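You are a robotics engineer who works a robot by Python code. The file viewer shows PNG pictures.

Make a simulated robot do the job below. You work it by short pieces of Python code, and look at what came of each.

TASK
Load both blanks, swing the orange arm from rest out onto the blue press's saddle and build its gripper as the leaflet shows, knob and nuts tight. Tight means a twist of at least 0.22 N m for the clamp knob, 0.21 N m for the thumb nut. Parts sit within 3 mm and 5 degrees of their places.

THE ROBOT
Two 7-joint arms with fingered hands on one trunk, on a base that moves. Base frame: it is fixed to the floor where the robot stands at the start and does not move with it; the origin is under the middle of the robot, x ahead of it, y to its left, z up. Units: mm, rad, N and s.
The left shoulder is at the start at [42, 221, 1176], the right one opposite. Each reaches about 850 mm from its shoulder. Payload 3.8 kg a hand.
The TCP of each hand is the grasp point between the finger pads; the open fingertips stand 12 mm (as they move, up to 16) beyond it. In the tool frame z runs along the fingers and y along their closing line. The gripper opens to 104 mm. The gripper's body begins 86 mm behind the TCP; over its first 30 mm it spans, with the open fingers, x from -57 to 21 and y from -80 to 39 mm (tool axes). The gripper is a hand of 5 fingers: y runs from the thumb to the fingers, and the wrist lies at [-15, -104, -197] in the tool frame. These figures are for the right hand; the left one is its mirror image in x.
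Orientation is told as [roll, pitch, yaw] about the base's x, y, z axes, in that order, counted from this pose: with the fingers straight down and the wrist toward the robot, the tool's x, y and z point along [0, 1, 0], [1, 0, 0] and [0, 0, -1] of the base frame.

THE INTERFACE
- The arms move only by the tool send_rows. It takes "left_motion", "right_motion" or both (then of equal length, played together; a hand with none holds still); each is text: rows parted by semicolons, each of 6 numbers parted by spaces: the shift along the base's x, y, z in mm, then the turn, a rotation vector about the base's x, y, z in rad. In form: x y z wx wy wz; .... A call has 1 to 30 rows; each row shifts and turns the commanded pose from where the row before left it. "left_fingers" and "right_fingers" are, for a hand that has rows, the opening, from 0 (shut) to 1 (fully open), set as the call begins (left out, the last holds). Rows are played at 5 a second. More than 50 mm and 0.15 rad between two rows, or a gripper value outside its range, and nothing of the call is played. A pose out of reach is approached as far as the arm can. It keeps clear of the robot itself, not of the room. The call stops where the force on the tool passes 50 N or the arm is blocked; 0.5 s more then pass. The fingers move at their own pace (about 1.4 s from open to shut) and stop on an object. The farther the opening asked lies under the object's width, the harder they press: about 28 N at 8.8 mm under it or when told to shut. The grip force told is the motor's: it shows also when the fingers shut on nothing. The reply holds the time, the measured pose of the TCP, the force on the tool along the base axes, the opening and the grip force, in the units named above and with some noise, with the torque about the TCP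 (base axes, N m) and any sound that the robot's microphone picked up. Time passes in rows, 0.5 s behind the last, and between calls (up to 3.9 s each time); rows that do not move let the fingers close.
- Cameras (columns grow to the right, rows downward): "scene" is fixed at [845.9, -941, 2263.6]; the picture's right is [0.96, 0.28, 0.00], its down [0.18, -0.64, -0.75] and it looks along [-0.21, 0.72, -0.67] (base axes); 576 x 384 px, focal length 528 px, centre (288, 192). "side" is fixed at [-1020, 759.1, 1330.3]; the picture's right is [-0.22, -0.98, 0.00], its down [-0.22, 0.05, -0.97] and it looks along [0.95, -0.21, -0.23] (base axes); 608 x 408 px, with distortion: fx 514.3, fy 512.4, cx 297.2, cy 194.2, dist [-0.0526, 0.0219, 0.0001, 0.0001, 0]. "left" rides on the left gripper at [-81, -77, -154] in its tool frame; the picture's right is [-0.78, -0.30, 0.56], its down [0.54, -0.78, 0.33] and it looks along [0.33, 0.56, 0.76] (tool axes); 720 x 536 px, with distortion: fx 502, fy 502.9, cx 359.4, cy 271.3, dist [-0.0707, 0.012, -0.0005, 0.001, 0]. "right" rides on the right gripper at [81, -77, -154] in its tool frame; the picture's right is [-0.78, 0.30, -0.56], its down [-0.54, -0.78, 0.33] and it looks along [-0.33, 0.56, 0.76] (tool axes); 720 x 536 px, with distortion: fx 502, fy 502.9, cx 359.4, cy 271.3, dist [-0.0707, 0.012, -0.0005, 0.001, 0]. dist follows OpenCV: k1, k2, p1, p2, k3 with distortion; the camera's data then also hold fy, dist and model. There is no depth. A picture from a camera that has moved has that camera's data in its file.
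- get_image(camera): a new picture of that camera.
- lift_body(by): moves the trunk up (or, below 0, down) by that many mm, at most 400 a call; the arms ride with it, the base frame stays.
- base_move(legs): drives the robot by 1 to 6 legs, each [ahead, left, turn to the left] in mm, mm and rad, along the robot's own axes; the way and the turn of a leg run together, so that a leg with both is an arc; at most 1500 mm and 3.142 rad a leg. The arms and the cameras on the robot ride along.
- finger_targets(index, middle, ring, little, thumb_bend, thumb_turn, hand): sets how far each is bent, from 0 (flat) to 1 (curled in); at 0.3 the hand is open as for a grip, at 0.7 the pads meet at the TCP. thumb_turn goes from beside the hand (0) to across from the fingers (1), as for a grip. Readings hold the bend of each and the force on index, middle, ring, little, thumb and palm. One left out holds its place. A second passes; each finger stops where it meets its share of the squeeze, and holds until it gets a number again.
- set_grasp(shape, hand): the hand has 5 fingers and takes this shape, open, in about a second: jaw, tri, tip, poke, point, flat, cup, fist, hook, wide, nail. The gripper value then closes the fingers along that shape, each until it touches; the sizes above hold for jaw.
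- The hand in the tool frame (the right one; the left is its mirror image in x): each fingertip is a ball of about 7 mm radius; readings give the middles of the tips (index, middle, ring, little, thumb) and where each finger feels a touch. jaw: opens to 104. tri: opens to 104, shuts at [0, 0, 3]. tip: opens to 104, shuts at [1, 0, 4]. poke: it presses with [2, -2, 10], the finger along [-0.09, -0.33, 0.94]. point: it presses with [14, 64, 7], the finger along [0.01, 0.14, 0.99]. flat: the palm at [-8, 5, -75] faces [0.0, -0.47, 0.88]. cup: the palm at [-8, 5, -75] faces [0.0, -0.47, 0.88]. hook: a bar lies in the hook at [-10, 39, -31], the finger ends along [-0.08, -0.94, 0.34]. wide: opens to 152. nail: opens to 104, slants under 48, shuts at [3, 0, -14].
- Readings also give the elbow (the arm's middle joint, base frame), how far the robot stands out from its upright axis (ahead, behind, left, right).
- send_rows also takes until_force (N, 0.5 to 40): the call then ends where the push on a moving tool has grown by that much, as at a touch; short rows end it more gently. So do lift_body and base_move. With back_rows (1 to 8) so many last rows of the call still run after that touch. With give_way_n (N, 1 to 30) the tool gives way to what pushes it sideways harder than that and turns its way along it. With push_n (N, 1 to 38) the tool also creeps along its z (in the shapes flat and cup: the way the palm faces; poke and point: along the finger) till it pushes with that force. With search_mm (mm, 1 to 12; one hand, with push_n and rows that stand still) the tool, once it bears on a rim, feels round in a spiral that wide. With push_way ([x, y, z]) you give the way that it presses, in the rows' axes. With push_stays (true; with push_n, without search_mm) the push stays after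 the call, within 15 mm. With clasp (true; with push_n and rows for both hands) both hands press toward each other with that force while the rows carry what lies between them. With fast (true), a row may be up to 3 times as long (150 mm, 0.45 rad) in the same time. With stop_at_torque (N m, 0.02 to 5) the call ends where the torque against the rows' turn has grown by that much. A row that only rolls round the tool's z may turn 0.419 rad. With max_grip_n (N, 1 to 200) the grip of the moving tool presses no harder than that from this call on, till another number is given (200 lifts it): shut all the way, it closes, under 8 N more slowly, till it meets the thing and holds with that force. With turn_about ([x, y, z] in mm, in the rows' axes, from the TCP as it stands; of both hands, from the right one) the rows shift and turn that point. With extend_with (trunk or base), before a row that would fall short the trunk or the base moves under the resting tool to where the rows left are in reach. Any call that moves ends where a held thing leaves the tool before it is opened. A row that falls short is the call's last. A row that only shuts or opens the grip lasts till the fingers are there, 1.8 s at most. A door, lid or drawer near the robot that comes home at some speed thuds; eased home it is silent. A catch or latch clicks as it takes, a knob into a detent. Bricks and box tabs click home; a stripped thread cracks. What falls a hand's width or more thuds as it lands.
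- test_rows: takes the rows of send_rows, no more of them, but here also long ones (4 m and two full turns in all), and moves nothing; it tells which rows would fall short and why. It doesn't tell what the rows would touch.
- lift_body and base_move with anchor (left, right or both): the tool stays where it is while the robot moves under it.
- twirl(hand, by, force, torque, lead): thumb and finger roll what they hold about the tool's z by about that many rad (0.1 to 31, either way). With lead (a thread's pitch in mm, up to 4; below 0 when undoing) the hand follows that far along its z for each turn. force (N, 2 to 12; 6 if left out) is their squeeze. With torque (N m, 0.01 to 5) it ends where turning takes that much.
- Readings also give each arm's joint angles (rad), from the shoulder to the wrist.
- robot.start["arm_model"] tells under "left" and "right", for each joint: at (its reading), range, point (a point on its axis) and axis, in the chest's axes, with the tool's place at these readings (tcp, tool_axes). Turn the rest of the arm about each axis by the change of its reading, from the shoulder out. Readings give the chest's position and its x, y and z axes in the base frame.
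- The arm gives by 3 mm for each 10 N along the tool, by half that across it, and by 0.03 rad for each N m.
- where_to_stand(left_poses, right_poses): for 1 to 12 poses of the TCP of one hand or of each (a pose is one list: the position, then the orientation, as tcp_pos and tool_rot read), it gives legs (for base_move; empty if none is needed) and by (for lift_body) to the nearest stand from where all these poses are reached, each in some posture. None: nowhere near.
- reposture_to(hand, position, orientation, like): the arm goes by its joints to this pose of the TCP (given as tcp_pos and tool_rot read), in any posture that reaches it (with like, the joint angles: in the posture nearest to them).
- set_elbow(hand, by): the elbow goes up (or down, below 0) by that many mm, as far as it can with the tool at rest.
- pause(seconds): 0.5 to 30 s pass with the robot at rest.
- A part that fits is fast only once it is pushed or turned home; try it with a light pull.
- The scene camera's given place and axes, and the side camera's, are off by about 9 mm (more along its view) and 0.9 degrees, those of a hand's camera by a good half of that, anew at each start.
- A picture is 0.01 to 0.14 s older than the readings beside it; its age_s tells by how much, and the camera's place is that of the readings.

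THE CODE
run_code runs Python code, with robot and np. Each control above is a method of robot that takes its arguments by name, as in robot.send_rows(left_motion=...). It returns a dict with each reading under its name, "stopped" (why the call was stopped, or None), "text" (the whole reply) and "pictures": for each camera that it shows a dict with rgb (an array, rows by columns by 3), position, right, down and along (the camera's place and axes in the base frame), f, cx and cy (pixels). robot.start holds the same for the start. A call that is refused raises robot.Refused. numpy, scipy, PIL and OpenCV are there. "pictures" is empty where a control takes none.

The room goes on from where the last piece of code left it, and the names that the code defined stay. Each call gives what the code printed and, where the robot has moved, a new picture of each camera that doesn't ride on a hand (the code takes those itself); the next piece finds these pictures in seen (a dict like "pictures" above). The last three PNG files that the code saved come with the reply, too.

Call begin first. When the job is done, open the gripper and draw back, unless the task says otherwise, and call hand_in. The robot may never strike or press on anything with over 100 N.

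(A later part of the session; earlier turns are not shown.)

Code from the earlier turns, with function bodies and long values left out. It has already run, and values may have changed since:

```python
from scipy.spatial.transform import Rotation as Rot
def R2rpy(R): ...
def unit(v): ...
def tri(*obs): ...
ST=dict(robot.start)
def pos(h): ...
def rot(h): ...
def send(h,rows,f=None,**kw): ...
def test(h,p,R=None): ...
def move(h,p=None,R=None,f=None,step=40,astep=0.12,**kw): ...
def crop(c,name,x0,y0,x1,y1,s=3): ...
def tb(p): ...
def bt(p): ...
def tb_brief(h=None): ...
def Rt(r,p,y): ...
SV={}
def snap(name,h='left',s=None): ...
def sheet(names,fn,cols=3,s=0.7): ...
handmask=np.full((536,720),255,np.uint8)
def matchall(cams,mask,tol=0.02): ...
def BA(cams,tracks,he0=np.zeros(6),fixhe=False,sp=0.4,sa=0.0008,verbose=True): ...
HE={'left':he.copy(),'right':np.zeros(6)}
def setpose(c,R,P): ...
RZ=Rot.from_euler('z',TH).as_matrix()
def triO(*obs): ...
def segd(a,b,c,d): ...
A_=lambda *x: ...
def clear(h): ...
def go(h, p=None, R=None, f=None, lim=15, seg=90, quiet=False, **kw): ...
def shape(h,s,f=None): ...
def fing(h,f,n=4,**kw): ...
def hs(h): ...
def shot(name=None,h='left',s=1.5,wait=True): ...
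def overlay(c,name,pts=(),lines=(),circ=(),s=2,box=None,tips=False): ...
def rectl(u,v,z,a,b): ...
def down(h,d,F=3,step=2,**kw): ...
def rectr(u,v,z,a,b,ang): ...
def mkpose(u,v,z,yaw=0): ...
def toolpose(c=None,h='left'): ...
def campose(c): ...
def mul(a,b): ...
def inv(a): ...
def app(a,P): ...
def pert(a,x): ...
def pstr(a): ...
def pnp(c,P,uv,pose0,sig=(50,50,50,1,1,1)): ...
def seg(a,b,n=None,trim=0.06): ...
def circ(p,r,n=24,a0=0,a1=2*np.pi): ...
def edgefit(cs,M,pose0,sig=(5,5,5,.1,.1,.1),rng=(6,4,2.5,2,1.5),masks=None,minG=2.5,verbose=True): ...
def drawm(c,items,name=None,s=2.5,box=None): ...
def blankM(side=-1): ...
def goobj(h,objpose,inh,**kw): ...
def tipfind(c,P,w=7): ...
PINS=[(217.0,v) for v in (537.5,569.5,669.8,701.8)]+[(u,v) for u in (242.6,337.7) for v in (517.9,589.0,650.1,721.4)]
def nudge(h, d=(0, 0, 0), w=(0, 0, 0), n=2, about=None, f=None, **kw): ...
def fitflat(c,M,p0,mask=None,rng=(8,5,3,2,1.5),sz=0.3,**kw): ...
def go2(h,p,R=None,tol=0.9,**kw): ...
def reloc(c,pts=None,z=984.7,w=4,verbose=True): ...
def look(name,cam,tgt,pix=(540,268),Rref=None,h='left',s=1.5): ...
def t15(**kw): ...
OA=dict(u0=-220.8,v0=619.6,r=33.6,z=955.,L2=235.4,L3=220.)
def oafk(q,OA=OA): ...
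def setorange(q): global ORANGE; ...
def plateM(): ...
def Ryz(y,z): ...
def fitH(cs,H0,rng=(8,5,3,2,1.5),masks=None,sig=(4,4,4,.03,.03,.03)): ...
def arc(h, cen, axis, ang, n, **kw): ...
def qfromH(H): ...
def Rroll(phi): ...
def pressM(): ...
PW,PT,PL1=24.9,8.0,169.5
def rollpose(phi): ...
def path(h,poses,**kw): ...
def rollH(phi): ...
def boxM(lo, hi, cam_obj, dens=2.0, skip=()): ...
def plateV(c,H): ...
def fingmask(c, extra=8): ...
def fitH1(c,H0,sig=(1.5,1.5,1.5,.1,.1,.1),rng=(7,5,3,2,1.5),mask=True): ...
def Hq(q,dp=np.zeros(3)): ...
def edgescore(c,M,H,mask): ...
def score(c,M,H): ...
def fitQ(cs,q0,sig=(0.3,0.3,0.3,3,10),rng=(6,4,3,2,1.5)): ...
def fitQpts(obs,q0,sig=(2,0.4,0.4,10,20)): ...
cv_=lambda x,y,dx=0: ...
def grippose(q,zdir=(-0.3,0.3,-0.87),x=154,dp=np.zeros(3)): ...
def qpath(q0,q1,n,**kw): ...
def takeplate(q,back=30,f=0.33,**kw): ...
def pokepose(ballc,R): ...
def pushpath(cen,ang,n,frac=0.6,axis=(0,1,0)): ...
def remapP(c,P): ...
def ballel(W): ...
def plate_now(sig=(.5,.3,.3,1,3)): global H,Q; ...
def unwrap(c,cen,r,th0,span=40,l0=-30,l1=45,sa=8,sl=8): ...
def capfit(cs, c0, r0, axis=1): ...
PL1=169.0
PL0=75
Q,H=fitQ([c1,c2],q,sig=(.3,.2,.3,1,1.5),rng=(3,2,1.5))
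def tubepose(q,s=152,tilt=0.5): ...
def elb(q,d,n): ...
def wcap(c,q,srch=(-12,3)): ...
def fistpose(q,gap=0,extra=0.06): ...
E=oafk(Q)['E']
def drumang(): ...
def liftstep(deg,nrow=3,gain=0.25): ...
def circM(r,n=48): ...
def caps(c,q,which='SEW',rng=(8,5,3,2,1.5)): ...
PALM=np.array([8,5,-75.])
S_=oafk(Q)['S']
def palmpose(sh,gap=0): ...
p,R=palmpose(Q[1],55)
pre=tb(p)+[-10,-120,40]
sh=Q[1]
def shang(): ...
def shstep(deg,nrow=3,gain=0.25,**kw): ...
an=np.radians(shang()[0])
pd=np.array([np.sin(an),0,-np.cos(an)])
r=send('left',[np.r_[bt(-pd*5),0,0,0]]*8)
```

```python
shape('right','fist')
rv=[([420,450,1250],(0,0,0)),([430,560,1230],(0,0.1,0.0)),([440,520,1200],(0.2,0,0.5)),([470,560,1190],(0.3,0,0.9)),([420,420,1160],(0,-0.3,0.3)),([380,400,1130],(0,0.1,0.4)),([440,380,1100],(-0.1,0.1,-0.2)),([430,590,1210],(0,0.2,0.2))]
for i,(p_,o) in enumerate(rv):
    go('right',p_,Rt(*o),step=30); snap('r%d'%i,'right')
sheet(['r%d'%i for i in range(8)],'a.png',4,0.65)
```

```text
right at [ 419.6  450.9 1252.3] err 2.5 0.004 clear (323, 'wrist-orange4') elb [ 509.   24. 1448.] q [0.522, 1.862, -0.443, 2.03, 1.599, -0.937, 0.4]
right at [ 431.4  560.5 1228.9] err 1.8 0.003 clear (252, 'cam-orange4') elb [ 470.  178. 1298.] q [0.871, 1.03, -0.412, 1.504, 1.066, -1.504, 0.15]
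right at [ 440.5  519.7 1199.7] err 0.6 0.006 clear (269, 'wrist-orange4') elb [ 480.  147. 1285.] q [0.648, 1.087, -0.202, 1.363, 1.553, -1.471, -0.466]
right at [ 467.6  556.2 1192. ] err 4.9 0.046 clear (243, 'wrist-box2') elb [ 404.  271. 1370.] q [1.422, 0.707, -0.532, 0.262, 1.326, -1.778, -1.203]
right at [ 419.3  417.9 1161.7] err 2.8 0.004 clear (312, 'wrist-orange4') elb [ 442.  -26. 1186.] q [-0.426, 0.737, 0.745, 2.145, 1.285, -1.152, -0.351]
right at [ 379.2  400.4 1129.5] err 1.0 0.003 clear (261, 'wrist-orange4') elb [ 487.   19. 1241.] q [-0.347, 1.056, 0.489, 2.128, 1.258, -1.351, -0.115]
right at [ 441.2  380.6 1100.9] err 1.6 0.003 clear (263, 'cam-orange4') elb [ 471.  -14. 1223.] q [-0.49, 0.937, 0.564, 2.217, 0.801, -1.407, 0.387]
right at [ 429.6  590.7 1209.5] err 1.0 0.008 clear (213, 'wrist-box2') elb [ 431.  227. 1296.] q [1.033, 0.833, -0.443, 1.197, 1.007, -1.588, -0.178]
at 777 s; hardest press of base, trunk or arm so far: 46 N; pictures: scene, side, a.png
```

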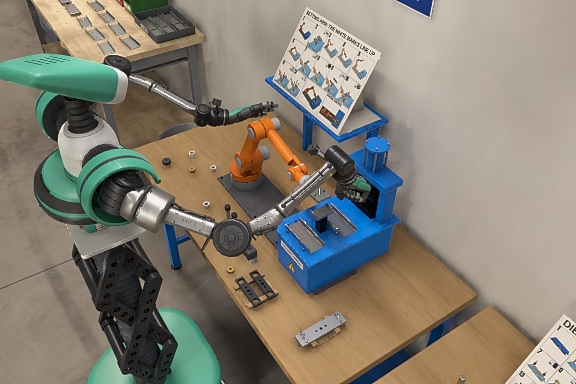

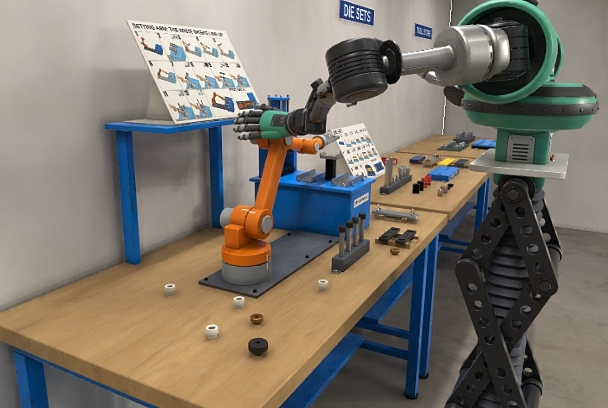

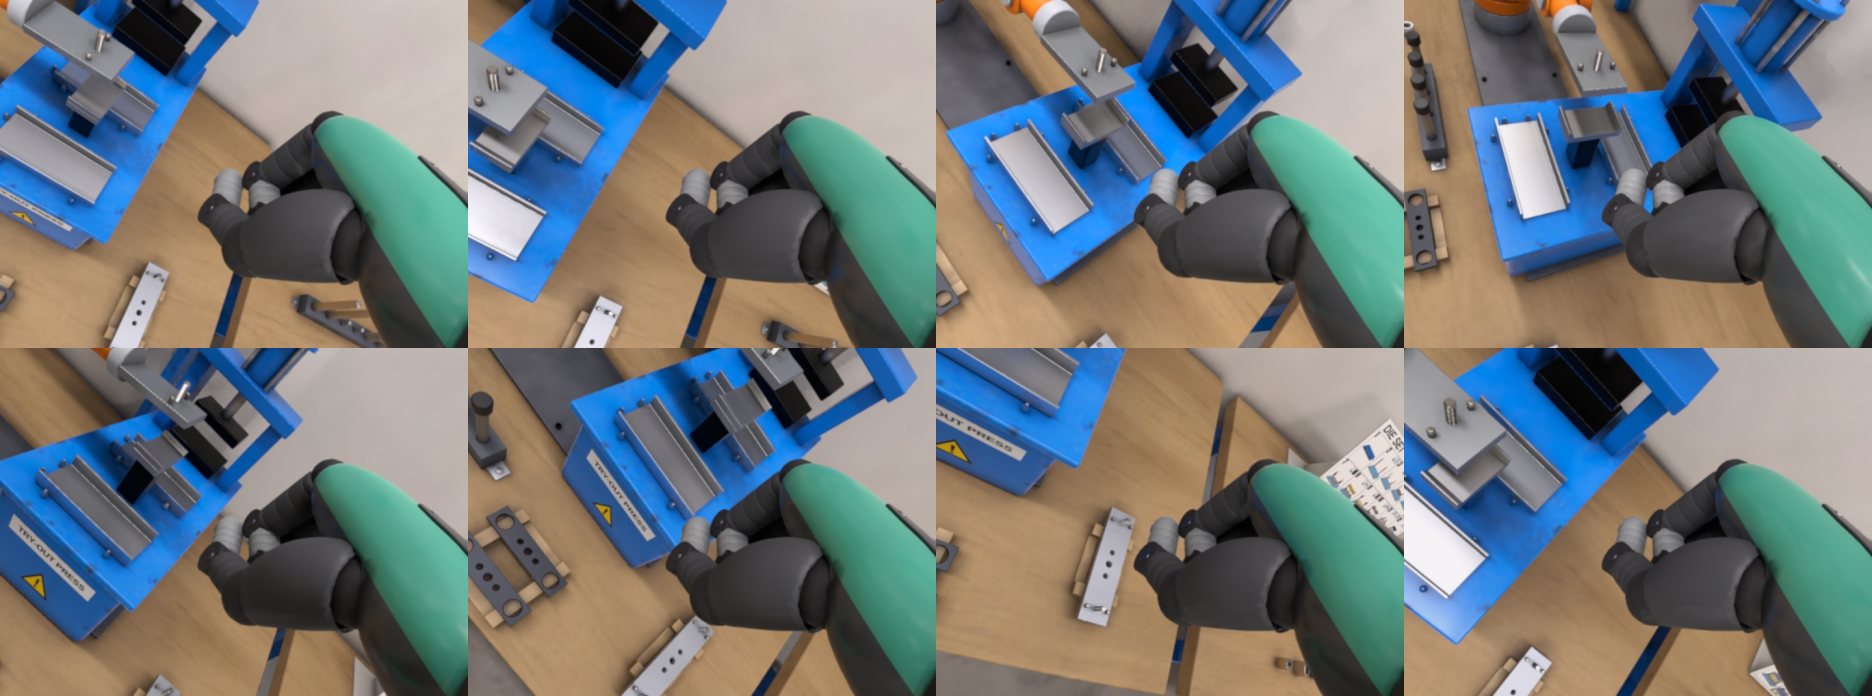

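```python
import inspect,types
g=globals()
cams=[SV['r%d'%i] for i in range(8)]
tracks=matchall(cams,handmask[:,::-1].copy())
he,R_,P_,X_,trk=BA(cams,tracks)
print(he)
```

```text
0 287 med err 0.21981522025250883 he [ 1.575  1.303  0.527 12.327 11.677 -4.168]
1 250 med err 0.18268023430628721 he [ 0.687  0.468  0.795 11.387 11.974 -6.361]
[[ 0.694 -0.058 -0.11  -0.465 -0.523 -0.124]
 [ 0.279  0.324 -0.721 -0.285 -0.068 -1.366]
 [-0.889 -0.111 -0.111 -0.023  1.509  0.125]
 [ 0.18  -0.01   0.136 -0.43  -0.805  0.736]
 [-0.198 -0.157 -0.181 -0.12   0.001  0.635]
 [ 0.274  0.298  0.256  0.988 -0.116  0.429]
 [-0.552 -0.22   0.095 -0.374  0.244 -0.548]
 [ 0.226 -0.056  0.641  0.774 -0.561  0.423]]
sd [1.004 0.878 1.088 1.649 1.536 1.496]
[ 0.687  0.468  0.795  0.011  0.012 -0.006]
at 777 s; hardest press of base, trunk or arm so far: 46 N; pictures: none, as the robot has not moved
```

```python
HE['right']=he
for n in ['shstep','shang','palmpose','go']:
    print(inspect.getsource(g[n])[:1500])
cs=[setpose(dict(c),R_[i],P_[i]) for i,c in enumerate(cams)]
for i,c in enumerate(cs): print(i,tb(c['position']).round())
H=Hq(Q)
c=cs[0]
sad=[(273,588,1068),(312.6,588,1068),(312.6,654.5,1068),(273,654.5,1068),(273,588,1068)]
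pl=[app(H,[p])[0] for p in [(PL0,-PW,0),(PL1,-PW,0),(PL1,PW,0),(PL0,PW,0),(PL0,-PW,0)]]
overlay(cs[0],'a.png',pts=[(*p,984.7) for p in PINS],lines=[sad,pl],s=2)
overlay(cs[4],'b.png',pts=[(*p,984.7) for p in PINS],lines=[sad,pl],s=2)
```

```text
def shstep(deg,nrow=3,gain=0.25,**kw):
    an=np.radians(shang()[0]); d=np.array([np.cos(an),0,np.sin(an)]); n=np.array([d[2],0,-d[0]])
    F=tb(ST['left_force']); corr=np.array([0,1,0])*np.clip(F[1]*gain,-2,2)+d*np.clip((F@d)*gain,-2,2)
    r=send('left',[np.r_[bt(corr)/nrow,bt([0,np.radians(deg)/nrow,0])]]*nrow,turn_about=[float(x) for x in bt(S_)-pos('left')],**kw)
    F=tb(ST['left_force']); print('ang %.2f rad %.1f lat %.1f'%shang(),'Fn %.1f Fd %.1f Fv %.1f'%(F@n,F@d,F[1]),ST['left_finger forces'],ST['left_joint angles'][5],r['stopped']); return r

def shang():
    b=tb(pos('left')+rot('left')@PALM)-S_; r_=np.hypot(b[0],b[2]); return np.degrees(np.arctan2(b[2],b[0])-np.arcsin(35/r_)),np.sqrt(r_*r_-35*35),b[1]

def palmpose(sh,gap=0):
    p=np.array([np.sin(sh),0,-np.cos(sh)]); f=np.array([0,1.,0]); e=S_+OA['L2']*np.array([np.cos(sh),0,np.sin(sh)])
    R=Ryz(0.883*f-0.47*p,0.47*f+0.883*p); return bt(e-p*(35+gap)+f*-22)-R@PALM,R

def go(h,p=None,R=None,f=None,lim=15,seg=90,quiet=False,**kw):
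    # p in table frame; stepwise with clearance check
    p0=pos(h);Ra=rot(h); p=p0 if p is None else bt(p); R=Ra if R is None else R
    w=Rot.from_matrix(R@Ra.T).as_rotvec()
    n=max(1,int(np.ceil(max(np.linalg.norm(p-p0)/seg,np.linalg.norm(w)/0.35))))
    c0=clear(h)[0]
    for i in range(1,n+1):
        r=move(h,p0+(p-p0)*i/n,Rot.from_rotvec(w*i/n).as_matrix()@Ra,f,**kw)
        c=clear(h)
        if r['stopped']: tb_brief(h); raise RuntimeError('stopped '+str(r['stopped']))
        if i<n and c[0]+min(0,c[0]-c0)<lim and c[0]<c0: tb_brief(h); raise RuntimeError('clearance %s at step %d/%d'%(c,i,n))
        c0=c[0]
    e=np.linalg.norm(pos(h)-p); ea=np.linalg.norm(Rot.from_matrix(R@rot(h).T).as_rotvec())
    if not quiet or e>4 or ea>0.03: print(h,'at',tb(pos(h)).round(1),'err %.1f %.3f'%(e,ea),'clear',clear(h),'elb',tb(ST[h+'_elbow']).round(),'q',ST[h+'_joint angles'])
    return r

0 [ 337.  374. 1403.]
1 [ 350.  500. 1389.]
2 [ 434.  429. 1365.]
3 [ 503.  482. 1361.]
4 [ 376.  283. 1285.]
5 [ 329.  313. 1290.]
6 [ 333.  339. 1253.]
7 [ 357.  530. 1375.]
at 777 s; hardest press of base, trunk or arm so far: 46 N; pictures: a.png, b.png
```

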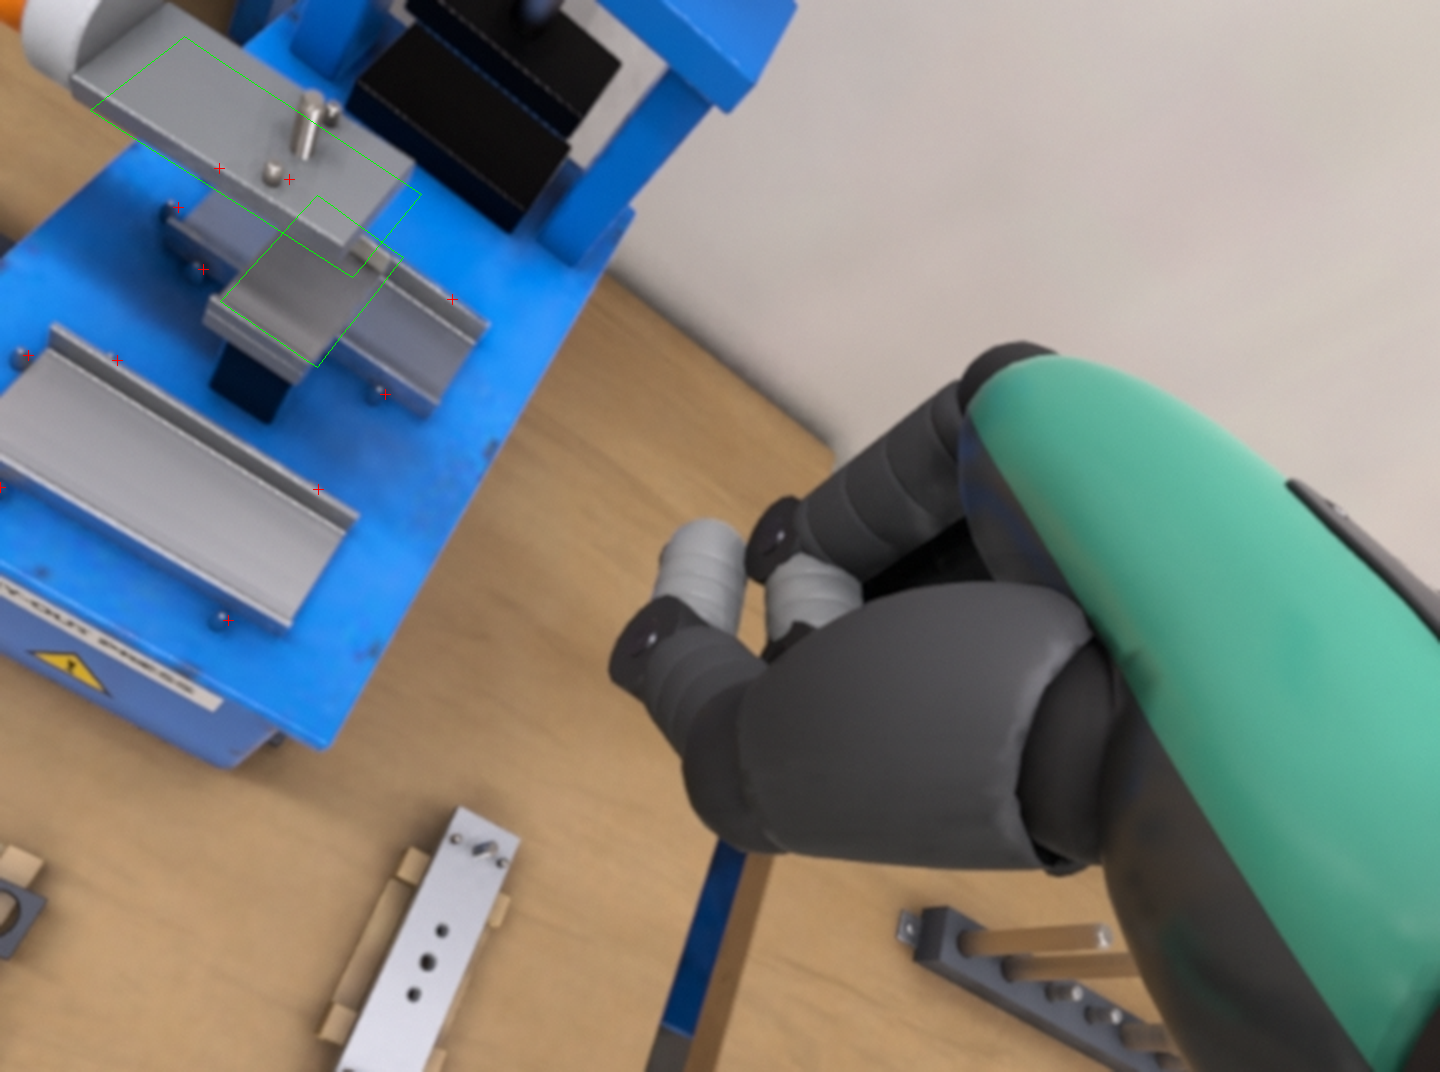

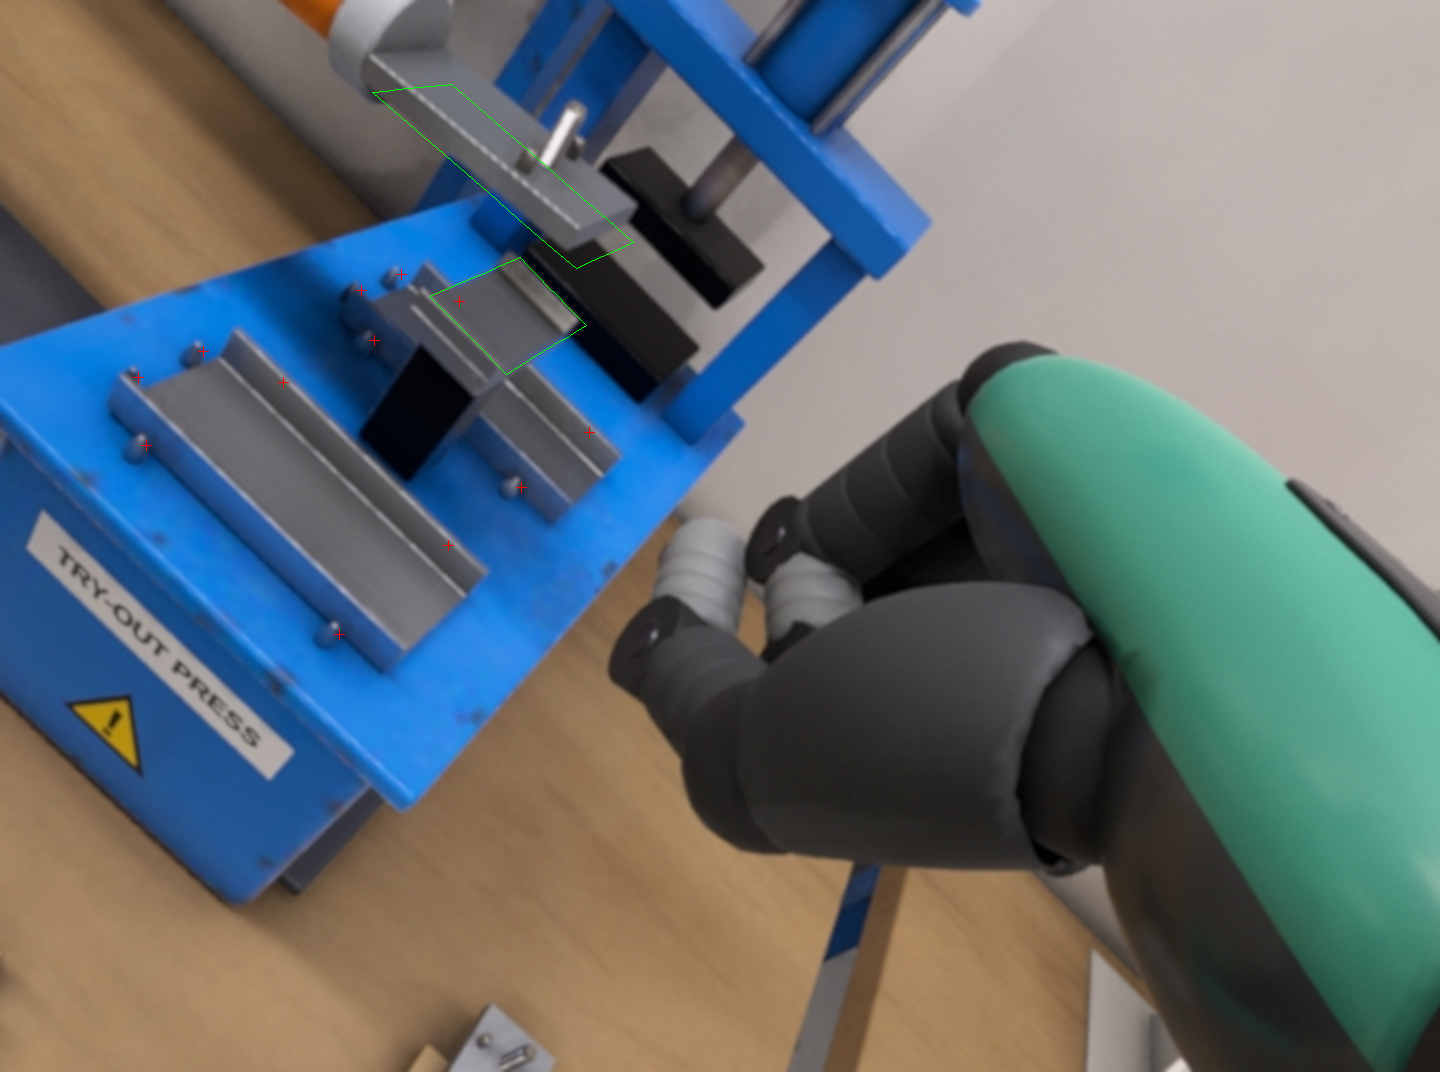

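```python
A=lambda i,x,y:(cs[i],((x+.5)/2-.5,(y+.5)/2-.5))
for nm,o in dict(pinFR=[A(0,221,614),A(4,330,626)],pinfar=[A(0,377,390),A(4,514,481)],
   plFR=[A(0,343,243),A(4,577,230)],plBR=[A(0,414,160),A(4,637,205)],plFL=[A(0,73,76),A(4,372,54)],
   stud=[A(0,312,97),A(4,577,107)],sadFL=[A(0,212,294),A(4,421,287)],sadBR=[A(0,392,255),A(4,580,319)]).items():
    P,e=tri(*o); print(nm,tb(P).round(1),e)
print(PINS)
H0=Hq(Q+np.radians([0,1.3,0,0,0])); 
M_=plateV(cs[0],H0)
msk=[handmask[:,::-1].copy()]*8
Hf=edgefit(cs,M_,H0,sig=(8,8,8,.05,.05,.05),rng=(10,7,5,3,2,1.5),masks=msk)
print(app(Hf,[(140,0,0)]),Rot.from_matrix(Hf[0]).as_euler('xyz',degrees=True))
drawm(cs[0],[(M_,Hf)],'a.png',s=3,box=(0,0,300,220));drawm(cs[4],[(M_,Hf)],'b.png',s=3,box=(100,0,400,220))
```

```text
pinFR [333.4 519.2 983.1] [0.4, 0.4]
pinfar [333.4 649.2 984.9] [0.1, 0.1]
plFR [ 299.3  596.3 1125.7] [0.2, 0.2]
plBR [ 299.5  644.4 1126.9] [0.0, 0.0]
plFL [ 207.8  593.1 1118.5] [0.0, 0.0]
stud [ 267.4  619.  1147.5] [0.1, 0.1]
sadFL [ 268.9  588.3 1068.2] [0.4, 0.4]
sadBR [ 309.   650.6 1070.1] [0.3, 0.3]
[(217.0, 537.5), (217.0, 569.5), (217.0, 669.8), (217.0, 701.8), (242.6, 517.9), (242.6, 589.0), (242.6, 650.1), (242.6, 721.4), (337.7, 517.9), (337.7, 589.0), (337.7, 650.1), (337.7, 721.4)]
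fit pos [ 131.65  618.8  1107.91] rpy(deg) [ 0.55 -6.56  0.12] n 1077 / 1576 med 0.26
[[ 270.734  619.103 1123.901]] [ 0.551 -6.557  0.124]
at 777 s; hardest press of base, trunk or arm so far: 46 N; pictures: a.png, b.png
```

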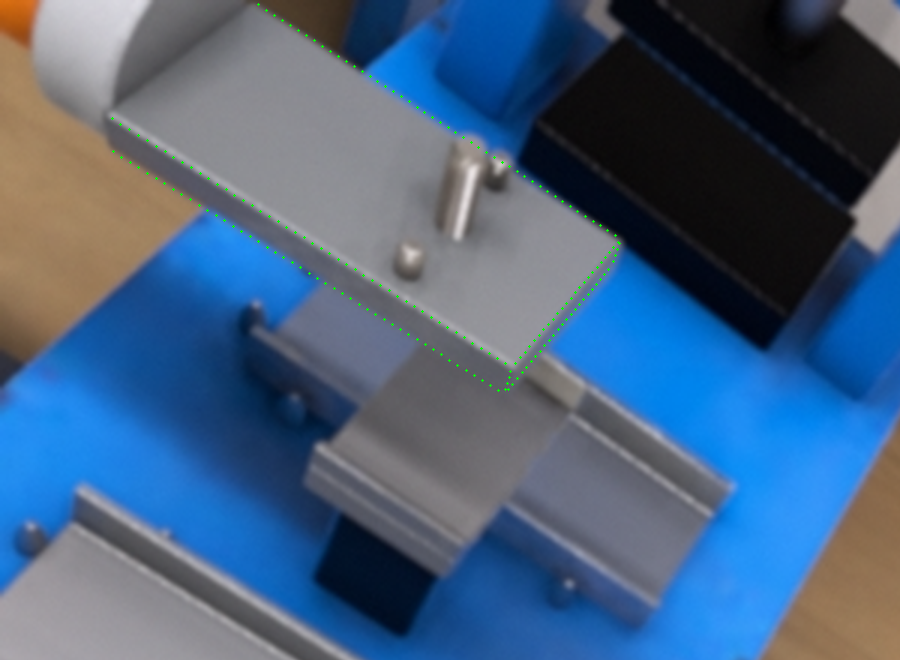

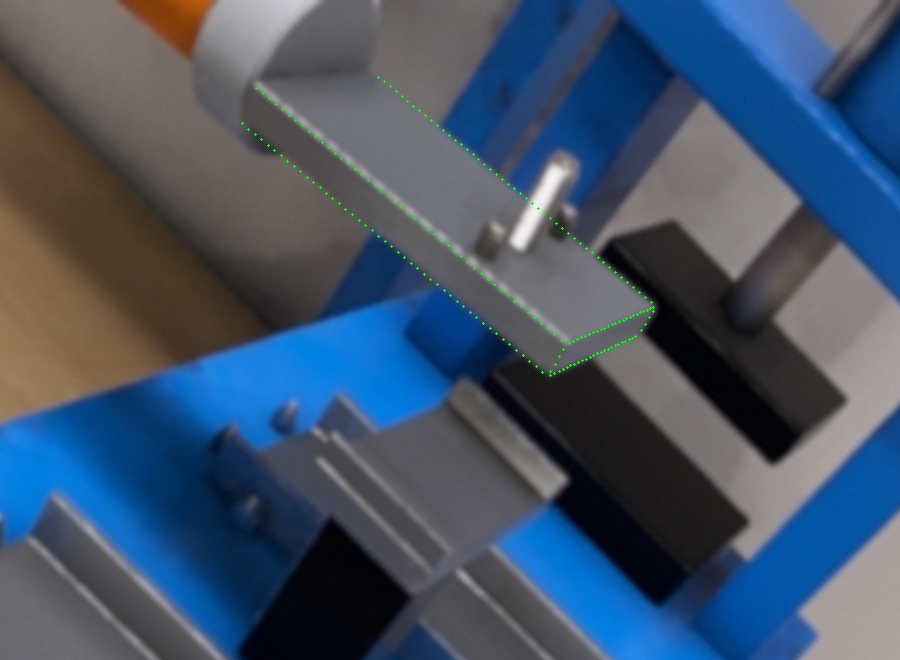

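```python
Q=np.radians([0,61.5,-75.2,20.2,0.5]); setorange(Q)
tb_brief('left'); print(shang())
sh=np.radians(61.5); pdv=np.array([np.sin(sh),0,-np.cos(sh)])
r=nudge('left',pdv*30,n=15,until_force=4); hs('left'); print(shang())
```

```text
left p [ -65.144  627.1   1175.1  ] F [-0.567 -1.024 -0.8  ] M [-0.008 -0.007 -0.02 ] w 95.6 g 0.1 elb [-419.378  244.501 1337.4  ] q [1.419, 0.869, -1.813, 1.806, 2.868, 0.585, -0.253] stop None
(np.float64(68.13844341346989), np.float64(259.2330368744897), np.float64(-23.222887988281173))
left p [ -39.2  626.4 1160. ] F [ 0.2 -0.1  0.1] M [0.02 0.01 0.  ] w 95.6 g 0.0 ff [0.1, 0.0, 0.0, 0.1, 0.1, 0.0] stop None
(np.float64(61.434766745457935), np.float64(252.52714765660696), np.float64(-23.952393100077984))
at 780 s; hardest press of base, trunk or arm so far: 46 N; pictures: scene, side
```

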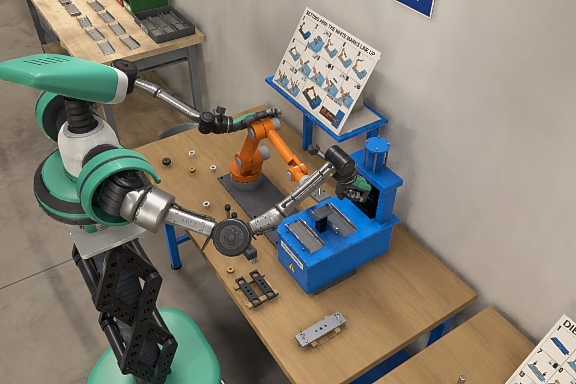

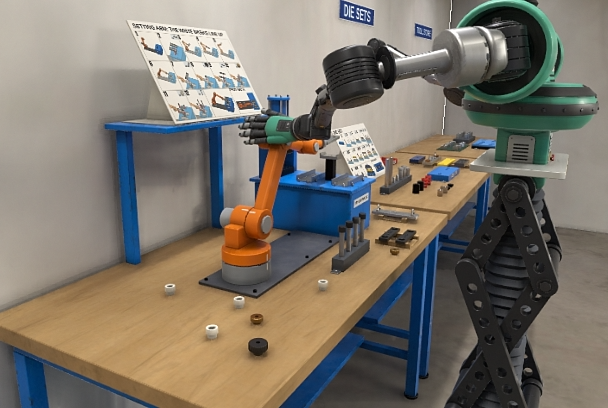

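```python
for k in range(3):
    r=shstep(1.5); assert not r['stopped']
c=shot('rs1','right',s=0)  if False else shot(None,'right')
print(tb(c['position']))
H0=Hq(np.radians([0,57.5,-75.2,20.2,0.5]),np.array([-4,0,0]))
Hf=edgefit([c],plateV(c,H0),H0,sig=(8,3,8,.02,.05,.02),rng=(10,7,5,3,2,1.5),masks=msk)
print(app(Hf,[(140,0,0)]))
drawm(c,[(plateV(c,H0),Hf)],'a.png',s=2)
```

```text
ang 60.80 rad 253.3 lat -23.3 Fn -4.8 Fd 0.2 Fv 0.1 [0.1, 0.1, 0.0, 0.1, 0.0, 4.7] 0.651 None
ang 60.02 rad 253.4 lat -24.3 Fn -10.2 Fd 0.5 Fv -0.0 [0.1, 0.1, 0.4, 0.0, 0.0, 9.9] 0.679 None
ang 57.95 rad 253.3 lat -24.7 Fn -10.7 Fd 2.9 Fv 1.3 [0.1, 0.0, 0.5, 0.0, 0.0, 9.3] 0.744 None
[ 359.838  529.981 1375.673]
fit pos [ 139.62  618.96 1094.96] rpy(deg) [-1.42 -1.68  0.84] n 139 / 197 med 0.13
[[ 279.546  621.02  1099.065]]
at 784 s; hardest press of base, trunk or arm so far: 46 N; pictures: scene, side, a.png
```

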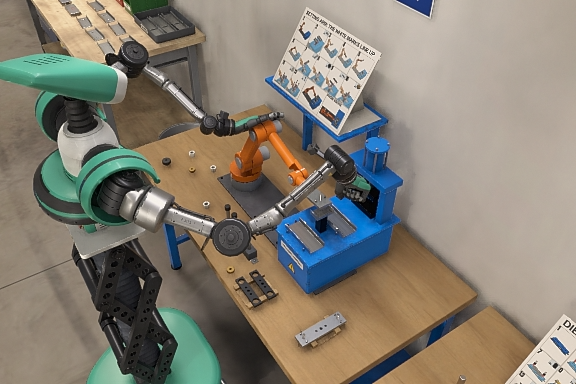

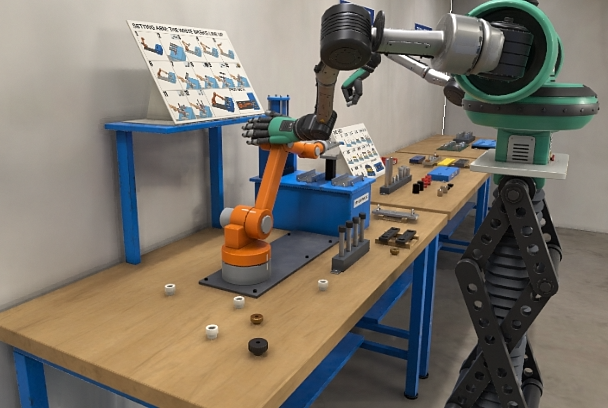

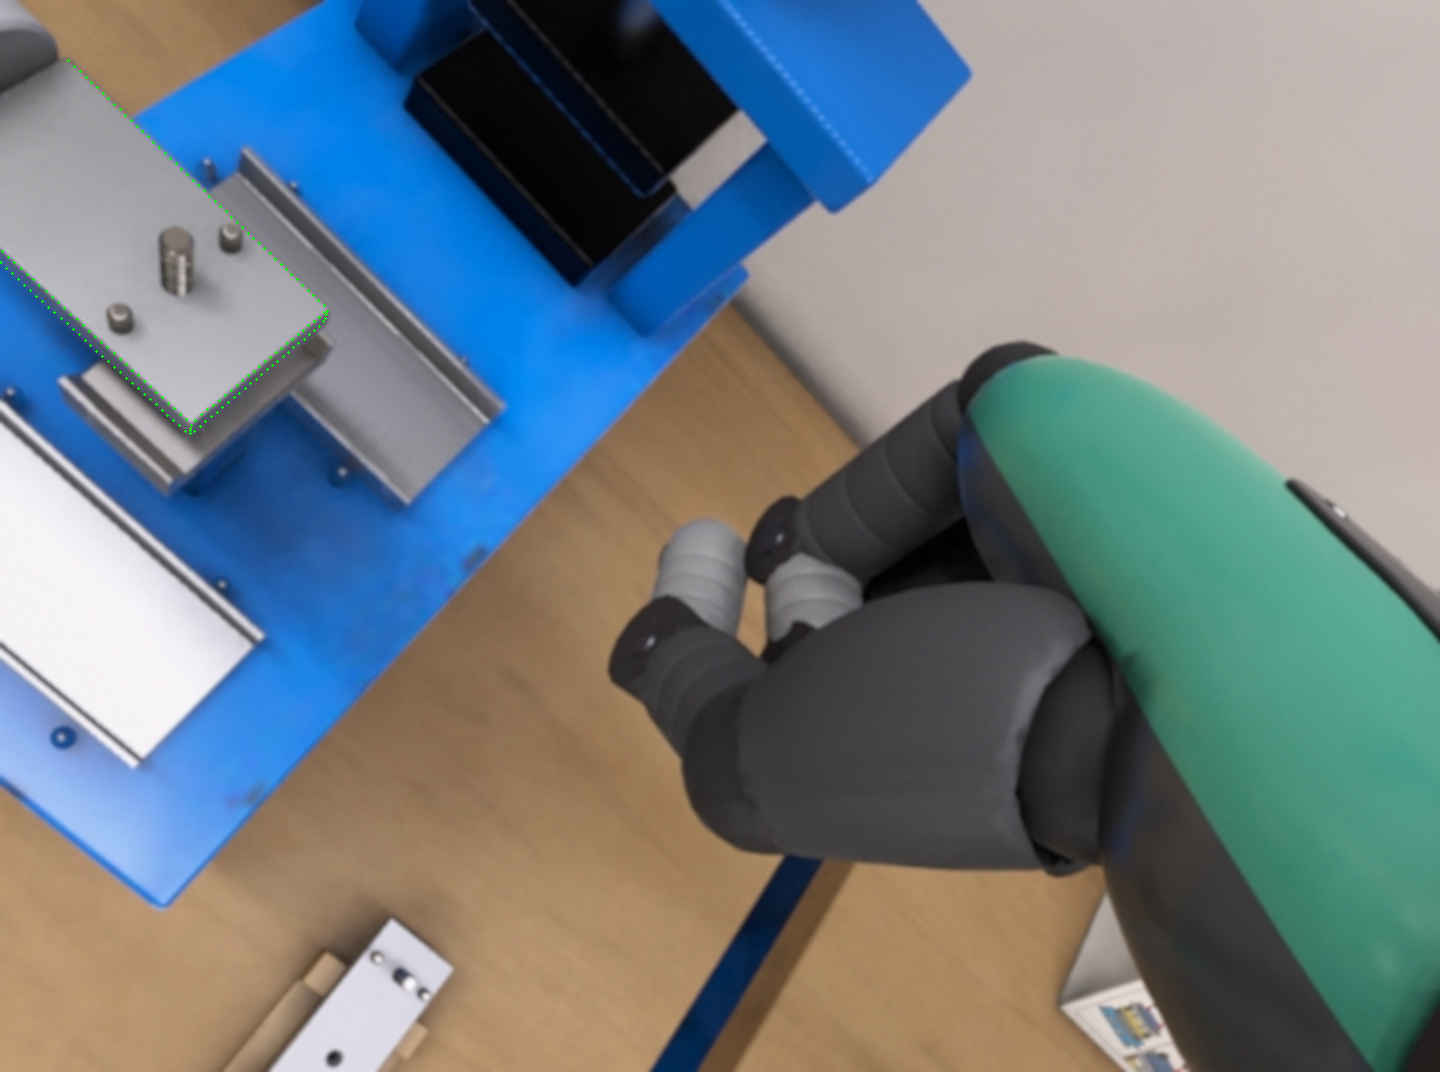

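```python
def platefit(H0,name='a.png'):
    c=shot(None,'right')
    Hf=edgefit([c],plateV(c,H0),H0,sig=(8,3,8,.005,.01,.005),rng=(10,7,5,3,2,1.5),masks=msk)
    print('stud',app(Hf,[(140,0,0)])[0].round(1))
    drawm(c,[(plateV(c,H0),Hf)],name,s=4,box=(0,50,300,300)); return c,Hf
for k in range(2):
    r=shstep(1.0); assert not r['stopped']
c,Hf=platefit(Hq(np.radians([0,56.5,-75.2,20.2,0.5]),np.array([-4,0,0])))
print(clear('left'),tb(ST['left_elbow']))
```

```text
ang 57.41 rad 253.8 lat -23.6 Fn -9.7 Fd 1.4 Fv -0.1 [0.0, 0.0, 5.6, 0.1, 0.1, 4.7] 0.784 None
ang 57.55 rad 252.8 lat -22.7 Fn -8.8 Fd 0.9 Fv -1.3 [0.1, 0.0, 0.0, 0.0, 0.0, 9.1] 0.784 None
fit pos [ 145.23  619.63 1087.46] rpy(deg) [ 0.2  -2.02  0.47] n 150 / 197 med 0.25
stud [ 285.1  620.8 1092.4]
(17, 'wrist-orange2') [-333.515  301.371 1425.8  ]
at 786 s; hardest press of base, trunk or arm so far: 46 N; pictures: scene, side, a.png
```

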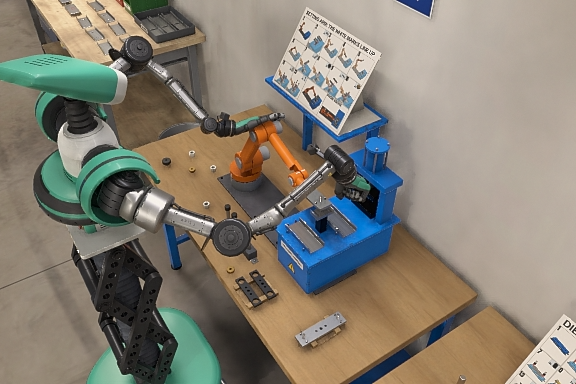

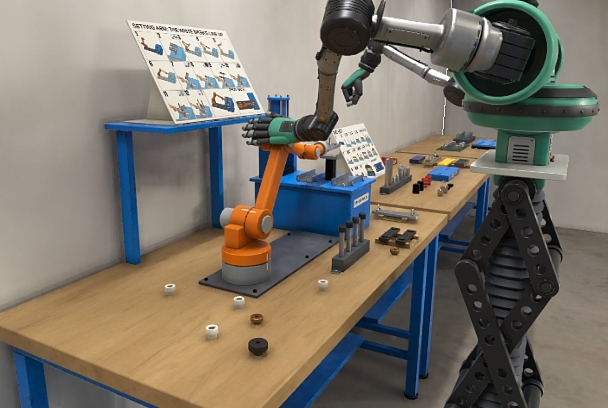

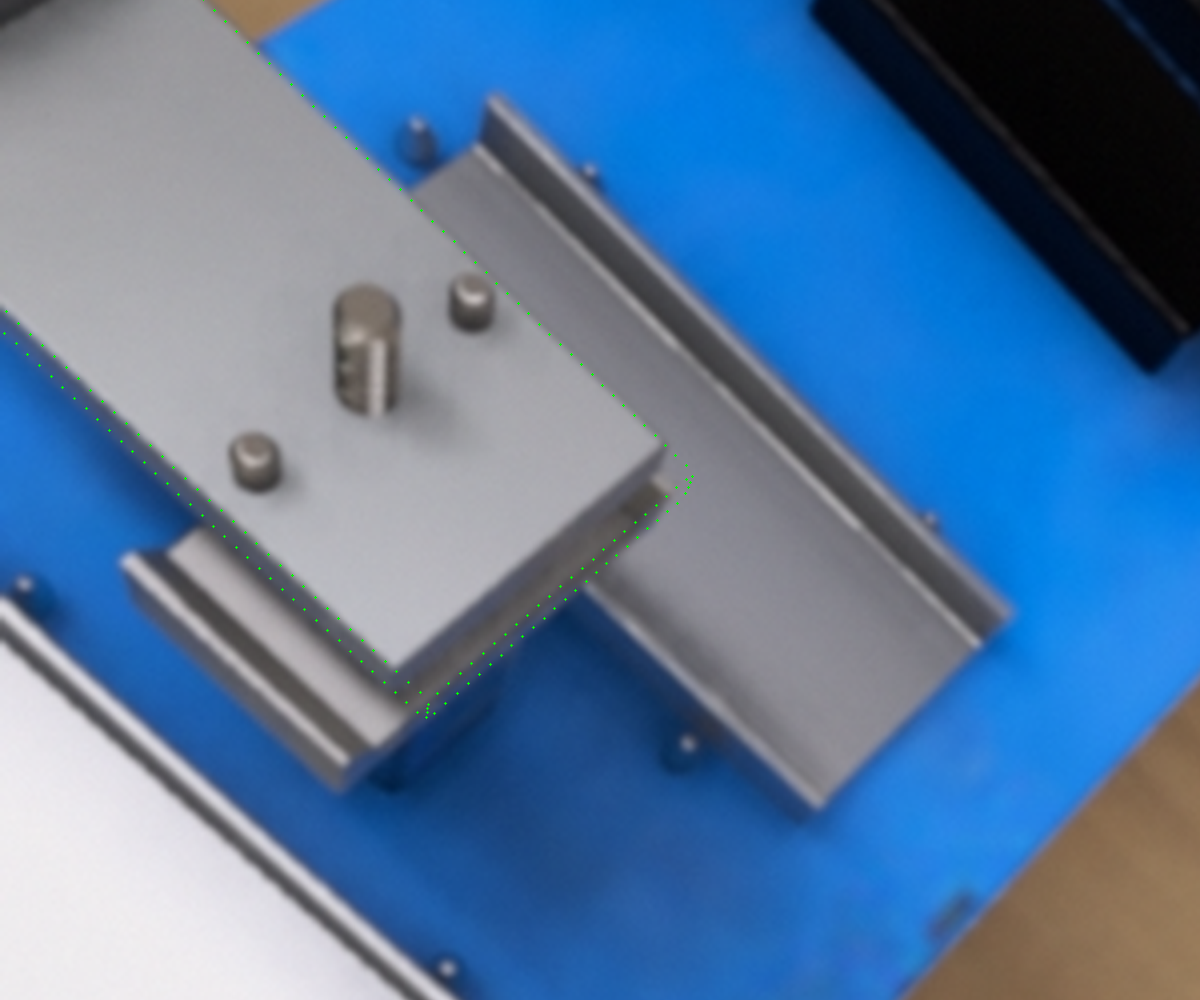

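```python
tb_brief('left'); print(ST['text'][:1500])
an=np.radians(57.5); n_=np.array([np.sin(an),0,-np.cos(an)])
print(test('left',pos('left')+bt(n_*15),Rot.from_rotvec(bt([0,0.05,0])).as_matrix()@rot('left')))
```

```text
left p [ -26.262  627.675 1147.3  ] F [-6.899 -1.366  5.1  ] M [-0.135  0.201 -0.06 ] w 95.6 g 0.0 elb [-333.515  301.371 1425.8  ] q [1.857, 0.485, -2.433, 1.747, 2.869, 0.784, 0.208] stop None
time: 786.5
left_tcp_pos: [392.4, 490.6, 1147.3]
left_tool_rot: [-0.982, -0.295, 1.246]
left_force: [-6.1, 3.5, 5.1]
left_mean force: [-6.2, 3.47, 5.41]
left_moment: [0.03, 0.24, -0.06]
left_width: 95.6
left_grasp_force: 0.0
left_shape: flat
left_bend: [0.0, 0.0, 0.0, 0.0, 0.71, 0.0]
left_finger forces: [0.0, 0.0, 0.1, 0.0, 0.0, 8.8]
left_fingertips: [[-11.0, 95.1, -24.7], [9.9, 105.9, -19.7], [32.9, 97.4, -24.5], [55.2, 77.5, -38.2], [-41.4, 55.9, -47.3]]
left_joint angles: [1.857, 0.485, -2.433, 1.747, 2.869, 0.784, 0.208]
left_elbow: [-53.6, 446.3, 1425.8]
right_tcp_pos: [709.0, 163.7, 1210.1]
right_tool_rot: [0.002, 0.193, 1.064]
right_force: [-0.6, -0.4, 0.1]
right_mean force: [-0.2, 0.44, -0.14]
right_moment: [-0.03, -0.01, 0.0]
right_width: 0.0
right_grasp_force: 0.0
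right_shape: fist
right_bend: [1.0, 1.0, 1.0, 1.0, 0.85, 0.82]
right_finger forces: [0.0, 0.0, 0.0, 0.1, 0.0, 0.0]
right_fingertips: [[4.9, -6.5, -57.5], [-10.3, -6.5, -58.4], [-24.2, -9.1, -63.4], [-36.3, -9.0, -67.5], [20.3, 17.7, -18.4]]
right_joint angles: [1.038, 0.829, -0.438, 1.196, 1.005, -1.595, -0.188]
right_elbow: [478.6, -111.6, 1292.4]
trunk travel left (down, up): [-447.0, 9.0]
robot x, y, heading: [23.5, 16.5, 0.855]
stands out: [692.0, 383.0, 420.0, 491.0]
chest position: [0.3, -4.4, 1373.6]
chest axes: [[0.6569, 0.754, -0.0001], [-0.754, 0.6569, -0.0012], [-0.0008, 0.0009, 1.0]]
hardest press of base, trunk or arm so far: 46 N
stops so far: 1
left hand would fall short: row 1 (row 1: joint 5 at its end (1 is at the shoulder); short by 13.0 mm and 0.052 rad; another posture of the arm reaches the last pose; with extend_with the robot looks for a place from which the rows are in reach)
left fingertips at the last pose, as now bent (base frame): [[421.0, 561.0, 1188.0], [418.0, 579.0, 1172.0], [401.0, 582.0, 1155.0], [372.0, 574.0, 1139.0], [404.0, 514.0, 1211.0]]
at 786 s; hardest press of base, trunk or arm so far: 46 N; pictures: scene, side
```

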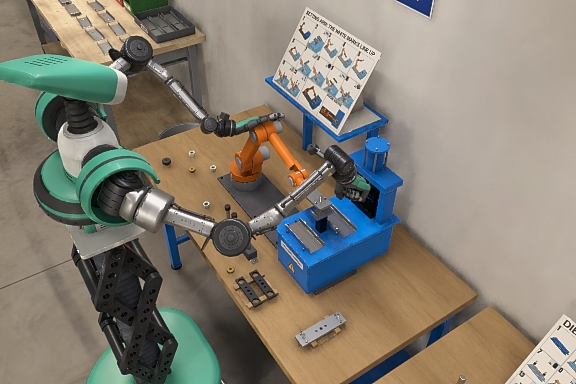

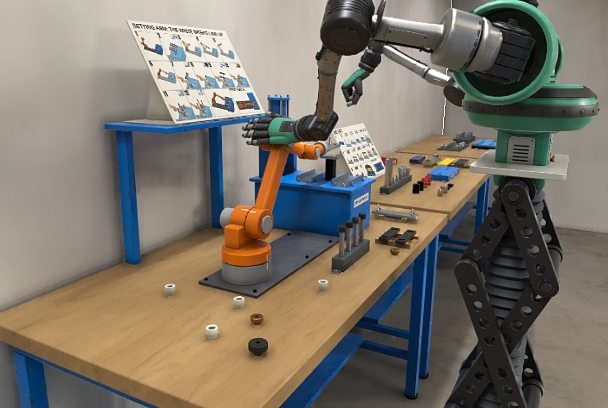

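```python
r=nudge('left',-n_*7,n=2); hs('left')
ec=S_+OA['L2']*np.array([np.cos(np.radians(58)),0,np.sin(np.radians(58))])
for ax,a in (([0,1,0],-0.15),([0,1,0],-0.25),([np.cos(an),0,np.sin(an)],0.1),([np.cos(an),0,np.sin(an)],-0.1),(n_,0.2),(n_,-0.2)):
    Rr=Rot.from_rotvec(bt(unit(ax)*a)).as_matrix()
    p=bt(ec)+Rr@(pos('left')-bt(ec))+bt(n_*22)
    print(ax,a,test('left',p,Rr@rot('left')).split('\n')[0])
```

```text
left p [ -26.4  626.  1148.7] F [-0.8 -0.8  0.4] M [-0.01  0.02 -0.04] w 95.6 g 0.0 ff [0.0, 0.1, 0.1, 0.1, 0.1, 0.9] stop None
[0, 1, 0] -0.15 every row is in reach
[0, 1, 0] -0.25 every row is in reach
[np.float64(0.5372996083468239), 0, np.float64(0.8433914458128857)] 0.1 every row is in reach
[np.float64(0.5372996083468239), 0, np.float64(0.8433914458128857)] -0.1 every row is in reach
[ 0.843  0.    -0.537] 0.2 every row is in reach
[ 0.843  0.    -0.537] -0.2 left hand would fall short: row 1 (row 1: joint 5 at its end (1 is at the shoulder); short by 22.0 mm and 0.192 rad; another posture of the arm reaches the last pose; with extend_with the robot looks for a place from which the rows are in reach)
at 787 s; hardest press of base, trunk or arm so far: 46 N; pictures: scene, side
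```

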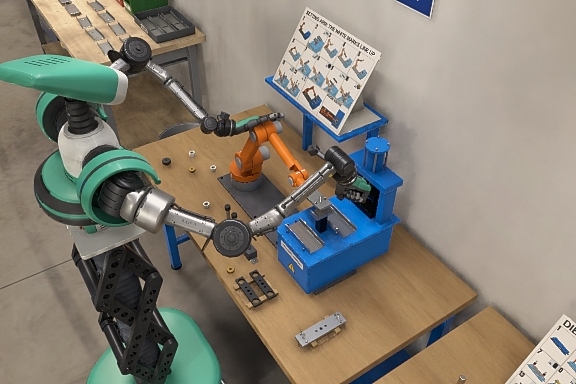

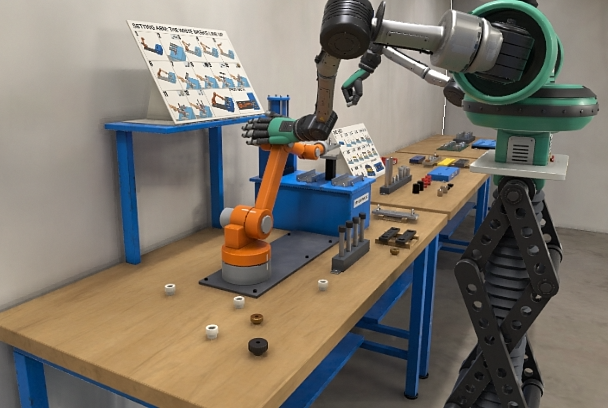

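```python
r=nudge('left',-n_*6,n=2); 
r=nudge('left',w=(0,-0.17,0),n=3,about=ec); hs('left'); print(ST['left_joint angles'])
def pstep(d,an,n=2,**kw):
    an=np.radians(an); n_=np.array([np.sin(an),0,-np.cos(an)]); dd=np.array([np.cos(an),0,np.sin(an)])
    F=tb(ST['left_force']); corr=np.array([0,1,0])*np.clip(F[1]*.25,-1,1)
    r=nudge('left',n_*d+corr,n=n,**kw); F=tb(ST['left_force']); b=tb(pos('left')+rot('left')@PALM)
    print('palm',b.round(1),'s %.1f'%((b-S_)@np.array([np.sin(.98),0,-np.cos(.98)])),'Fn %.1f Fd %.1f Fv %.1f'%(F@n_,F@dd,F[1]),ST['left_finger forces'],ST['left_joint angles'][4],r['stopped']); return r
r=pstep(14,57.5,n=7,until_force=7)
c=shot(None,'right'); crop(c,'a.png',0,50,300,300,4)
```

```text
left p [ -31.   626.3 1157.3] F [-0.1  0.  -0.3] M [ 0.    0.01 -0.02] w 95.6 g 0.1 ff [0.0, 0.0, 0.1, 0.0, 0.0, 0.0] stop None
[1.635, 0.668, -2.18, 1.737, 2.698, 0.719, 0.218]
palm [ -89.   598.4 1177.9] s -41.3 Fn -4.7 Fd -0.9 Fv -0.7 [0.0, 0.0, 0.0, 0.0, 1.1, 3.8] 2.709 stopped in row 7 (left hand): the force on the tool changed by as much as was asked; the commanded pose now lies on the row's line, as far along as the tool got
at 792 s; hardest press of base, trunk or arm so far: 46 N; pictures: scene, side, a.png
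```

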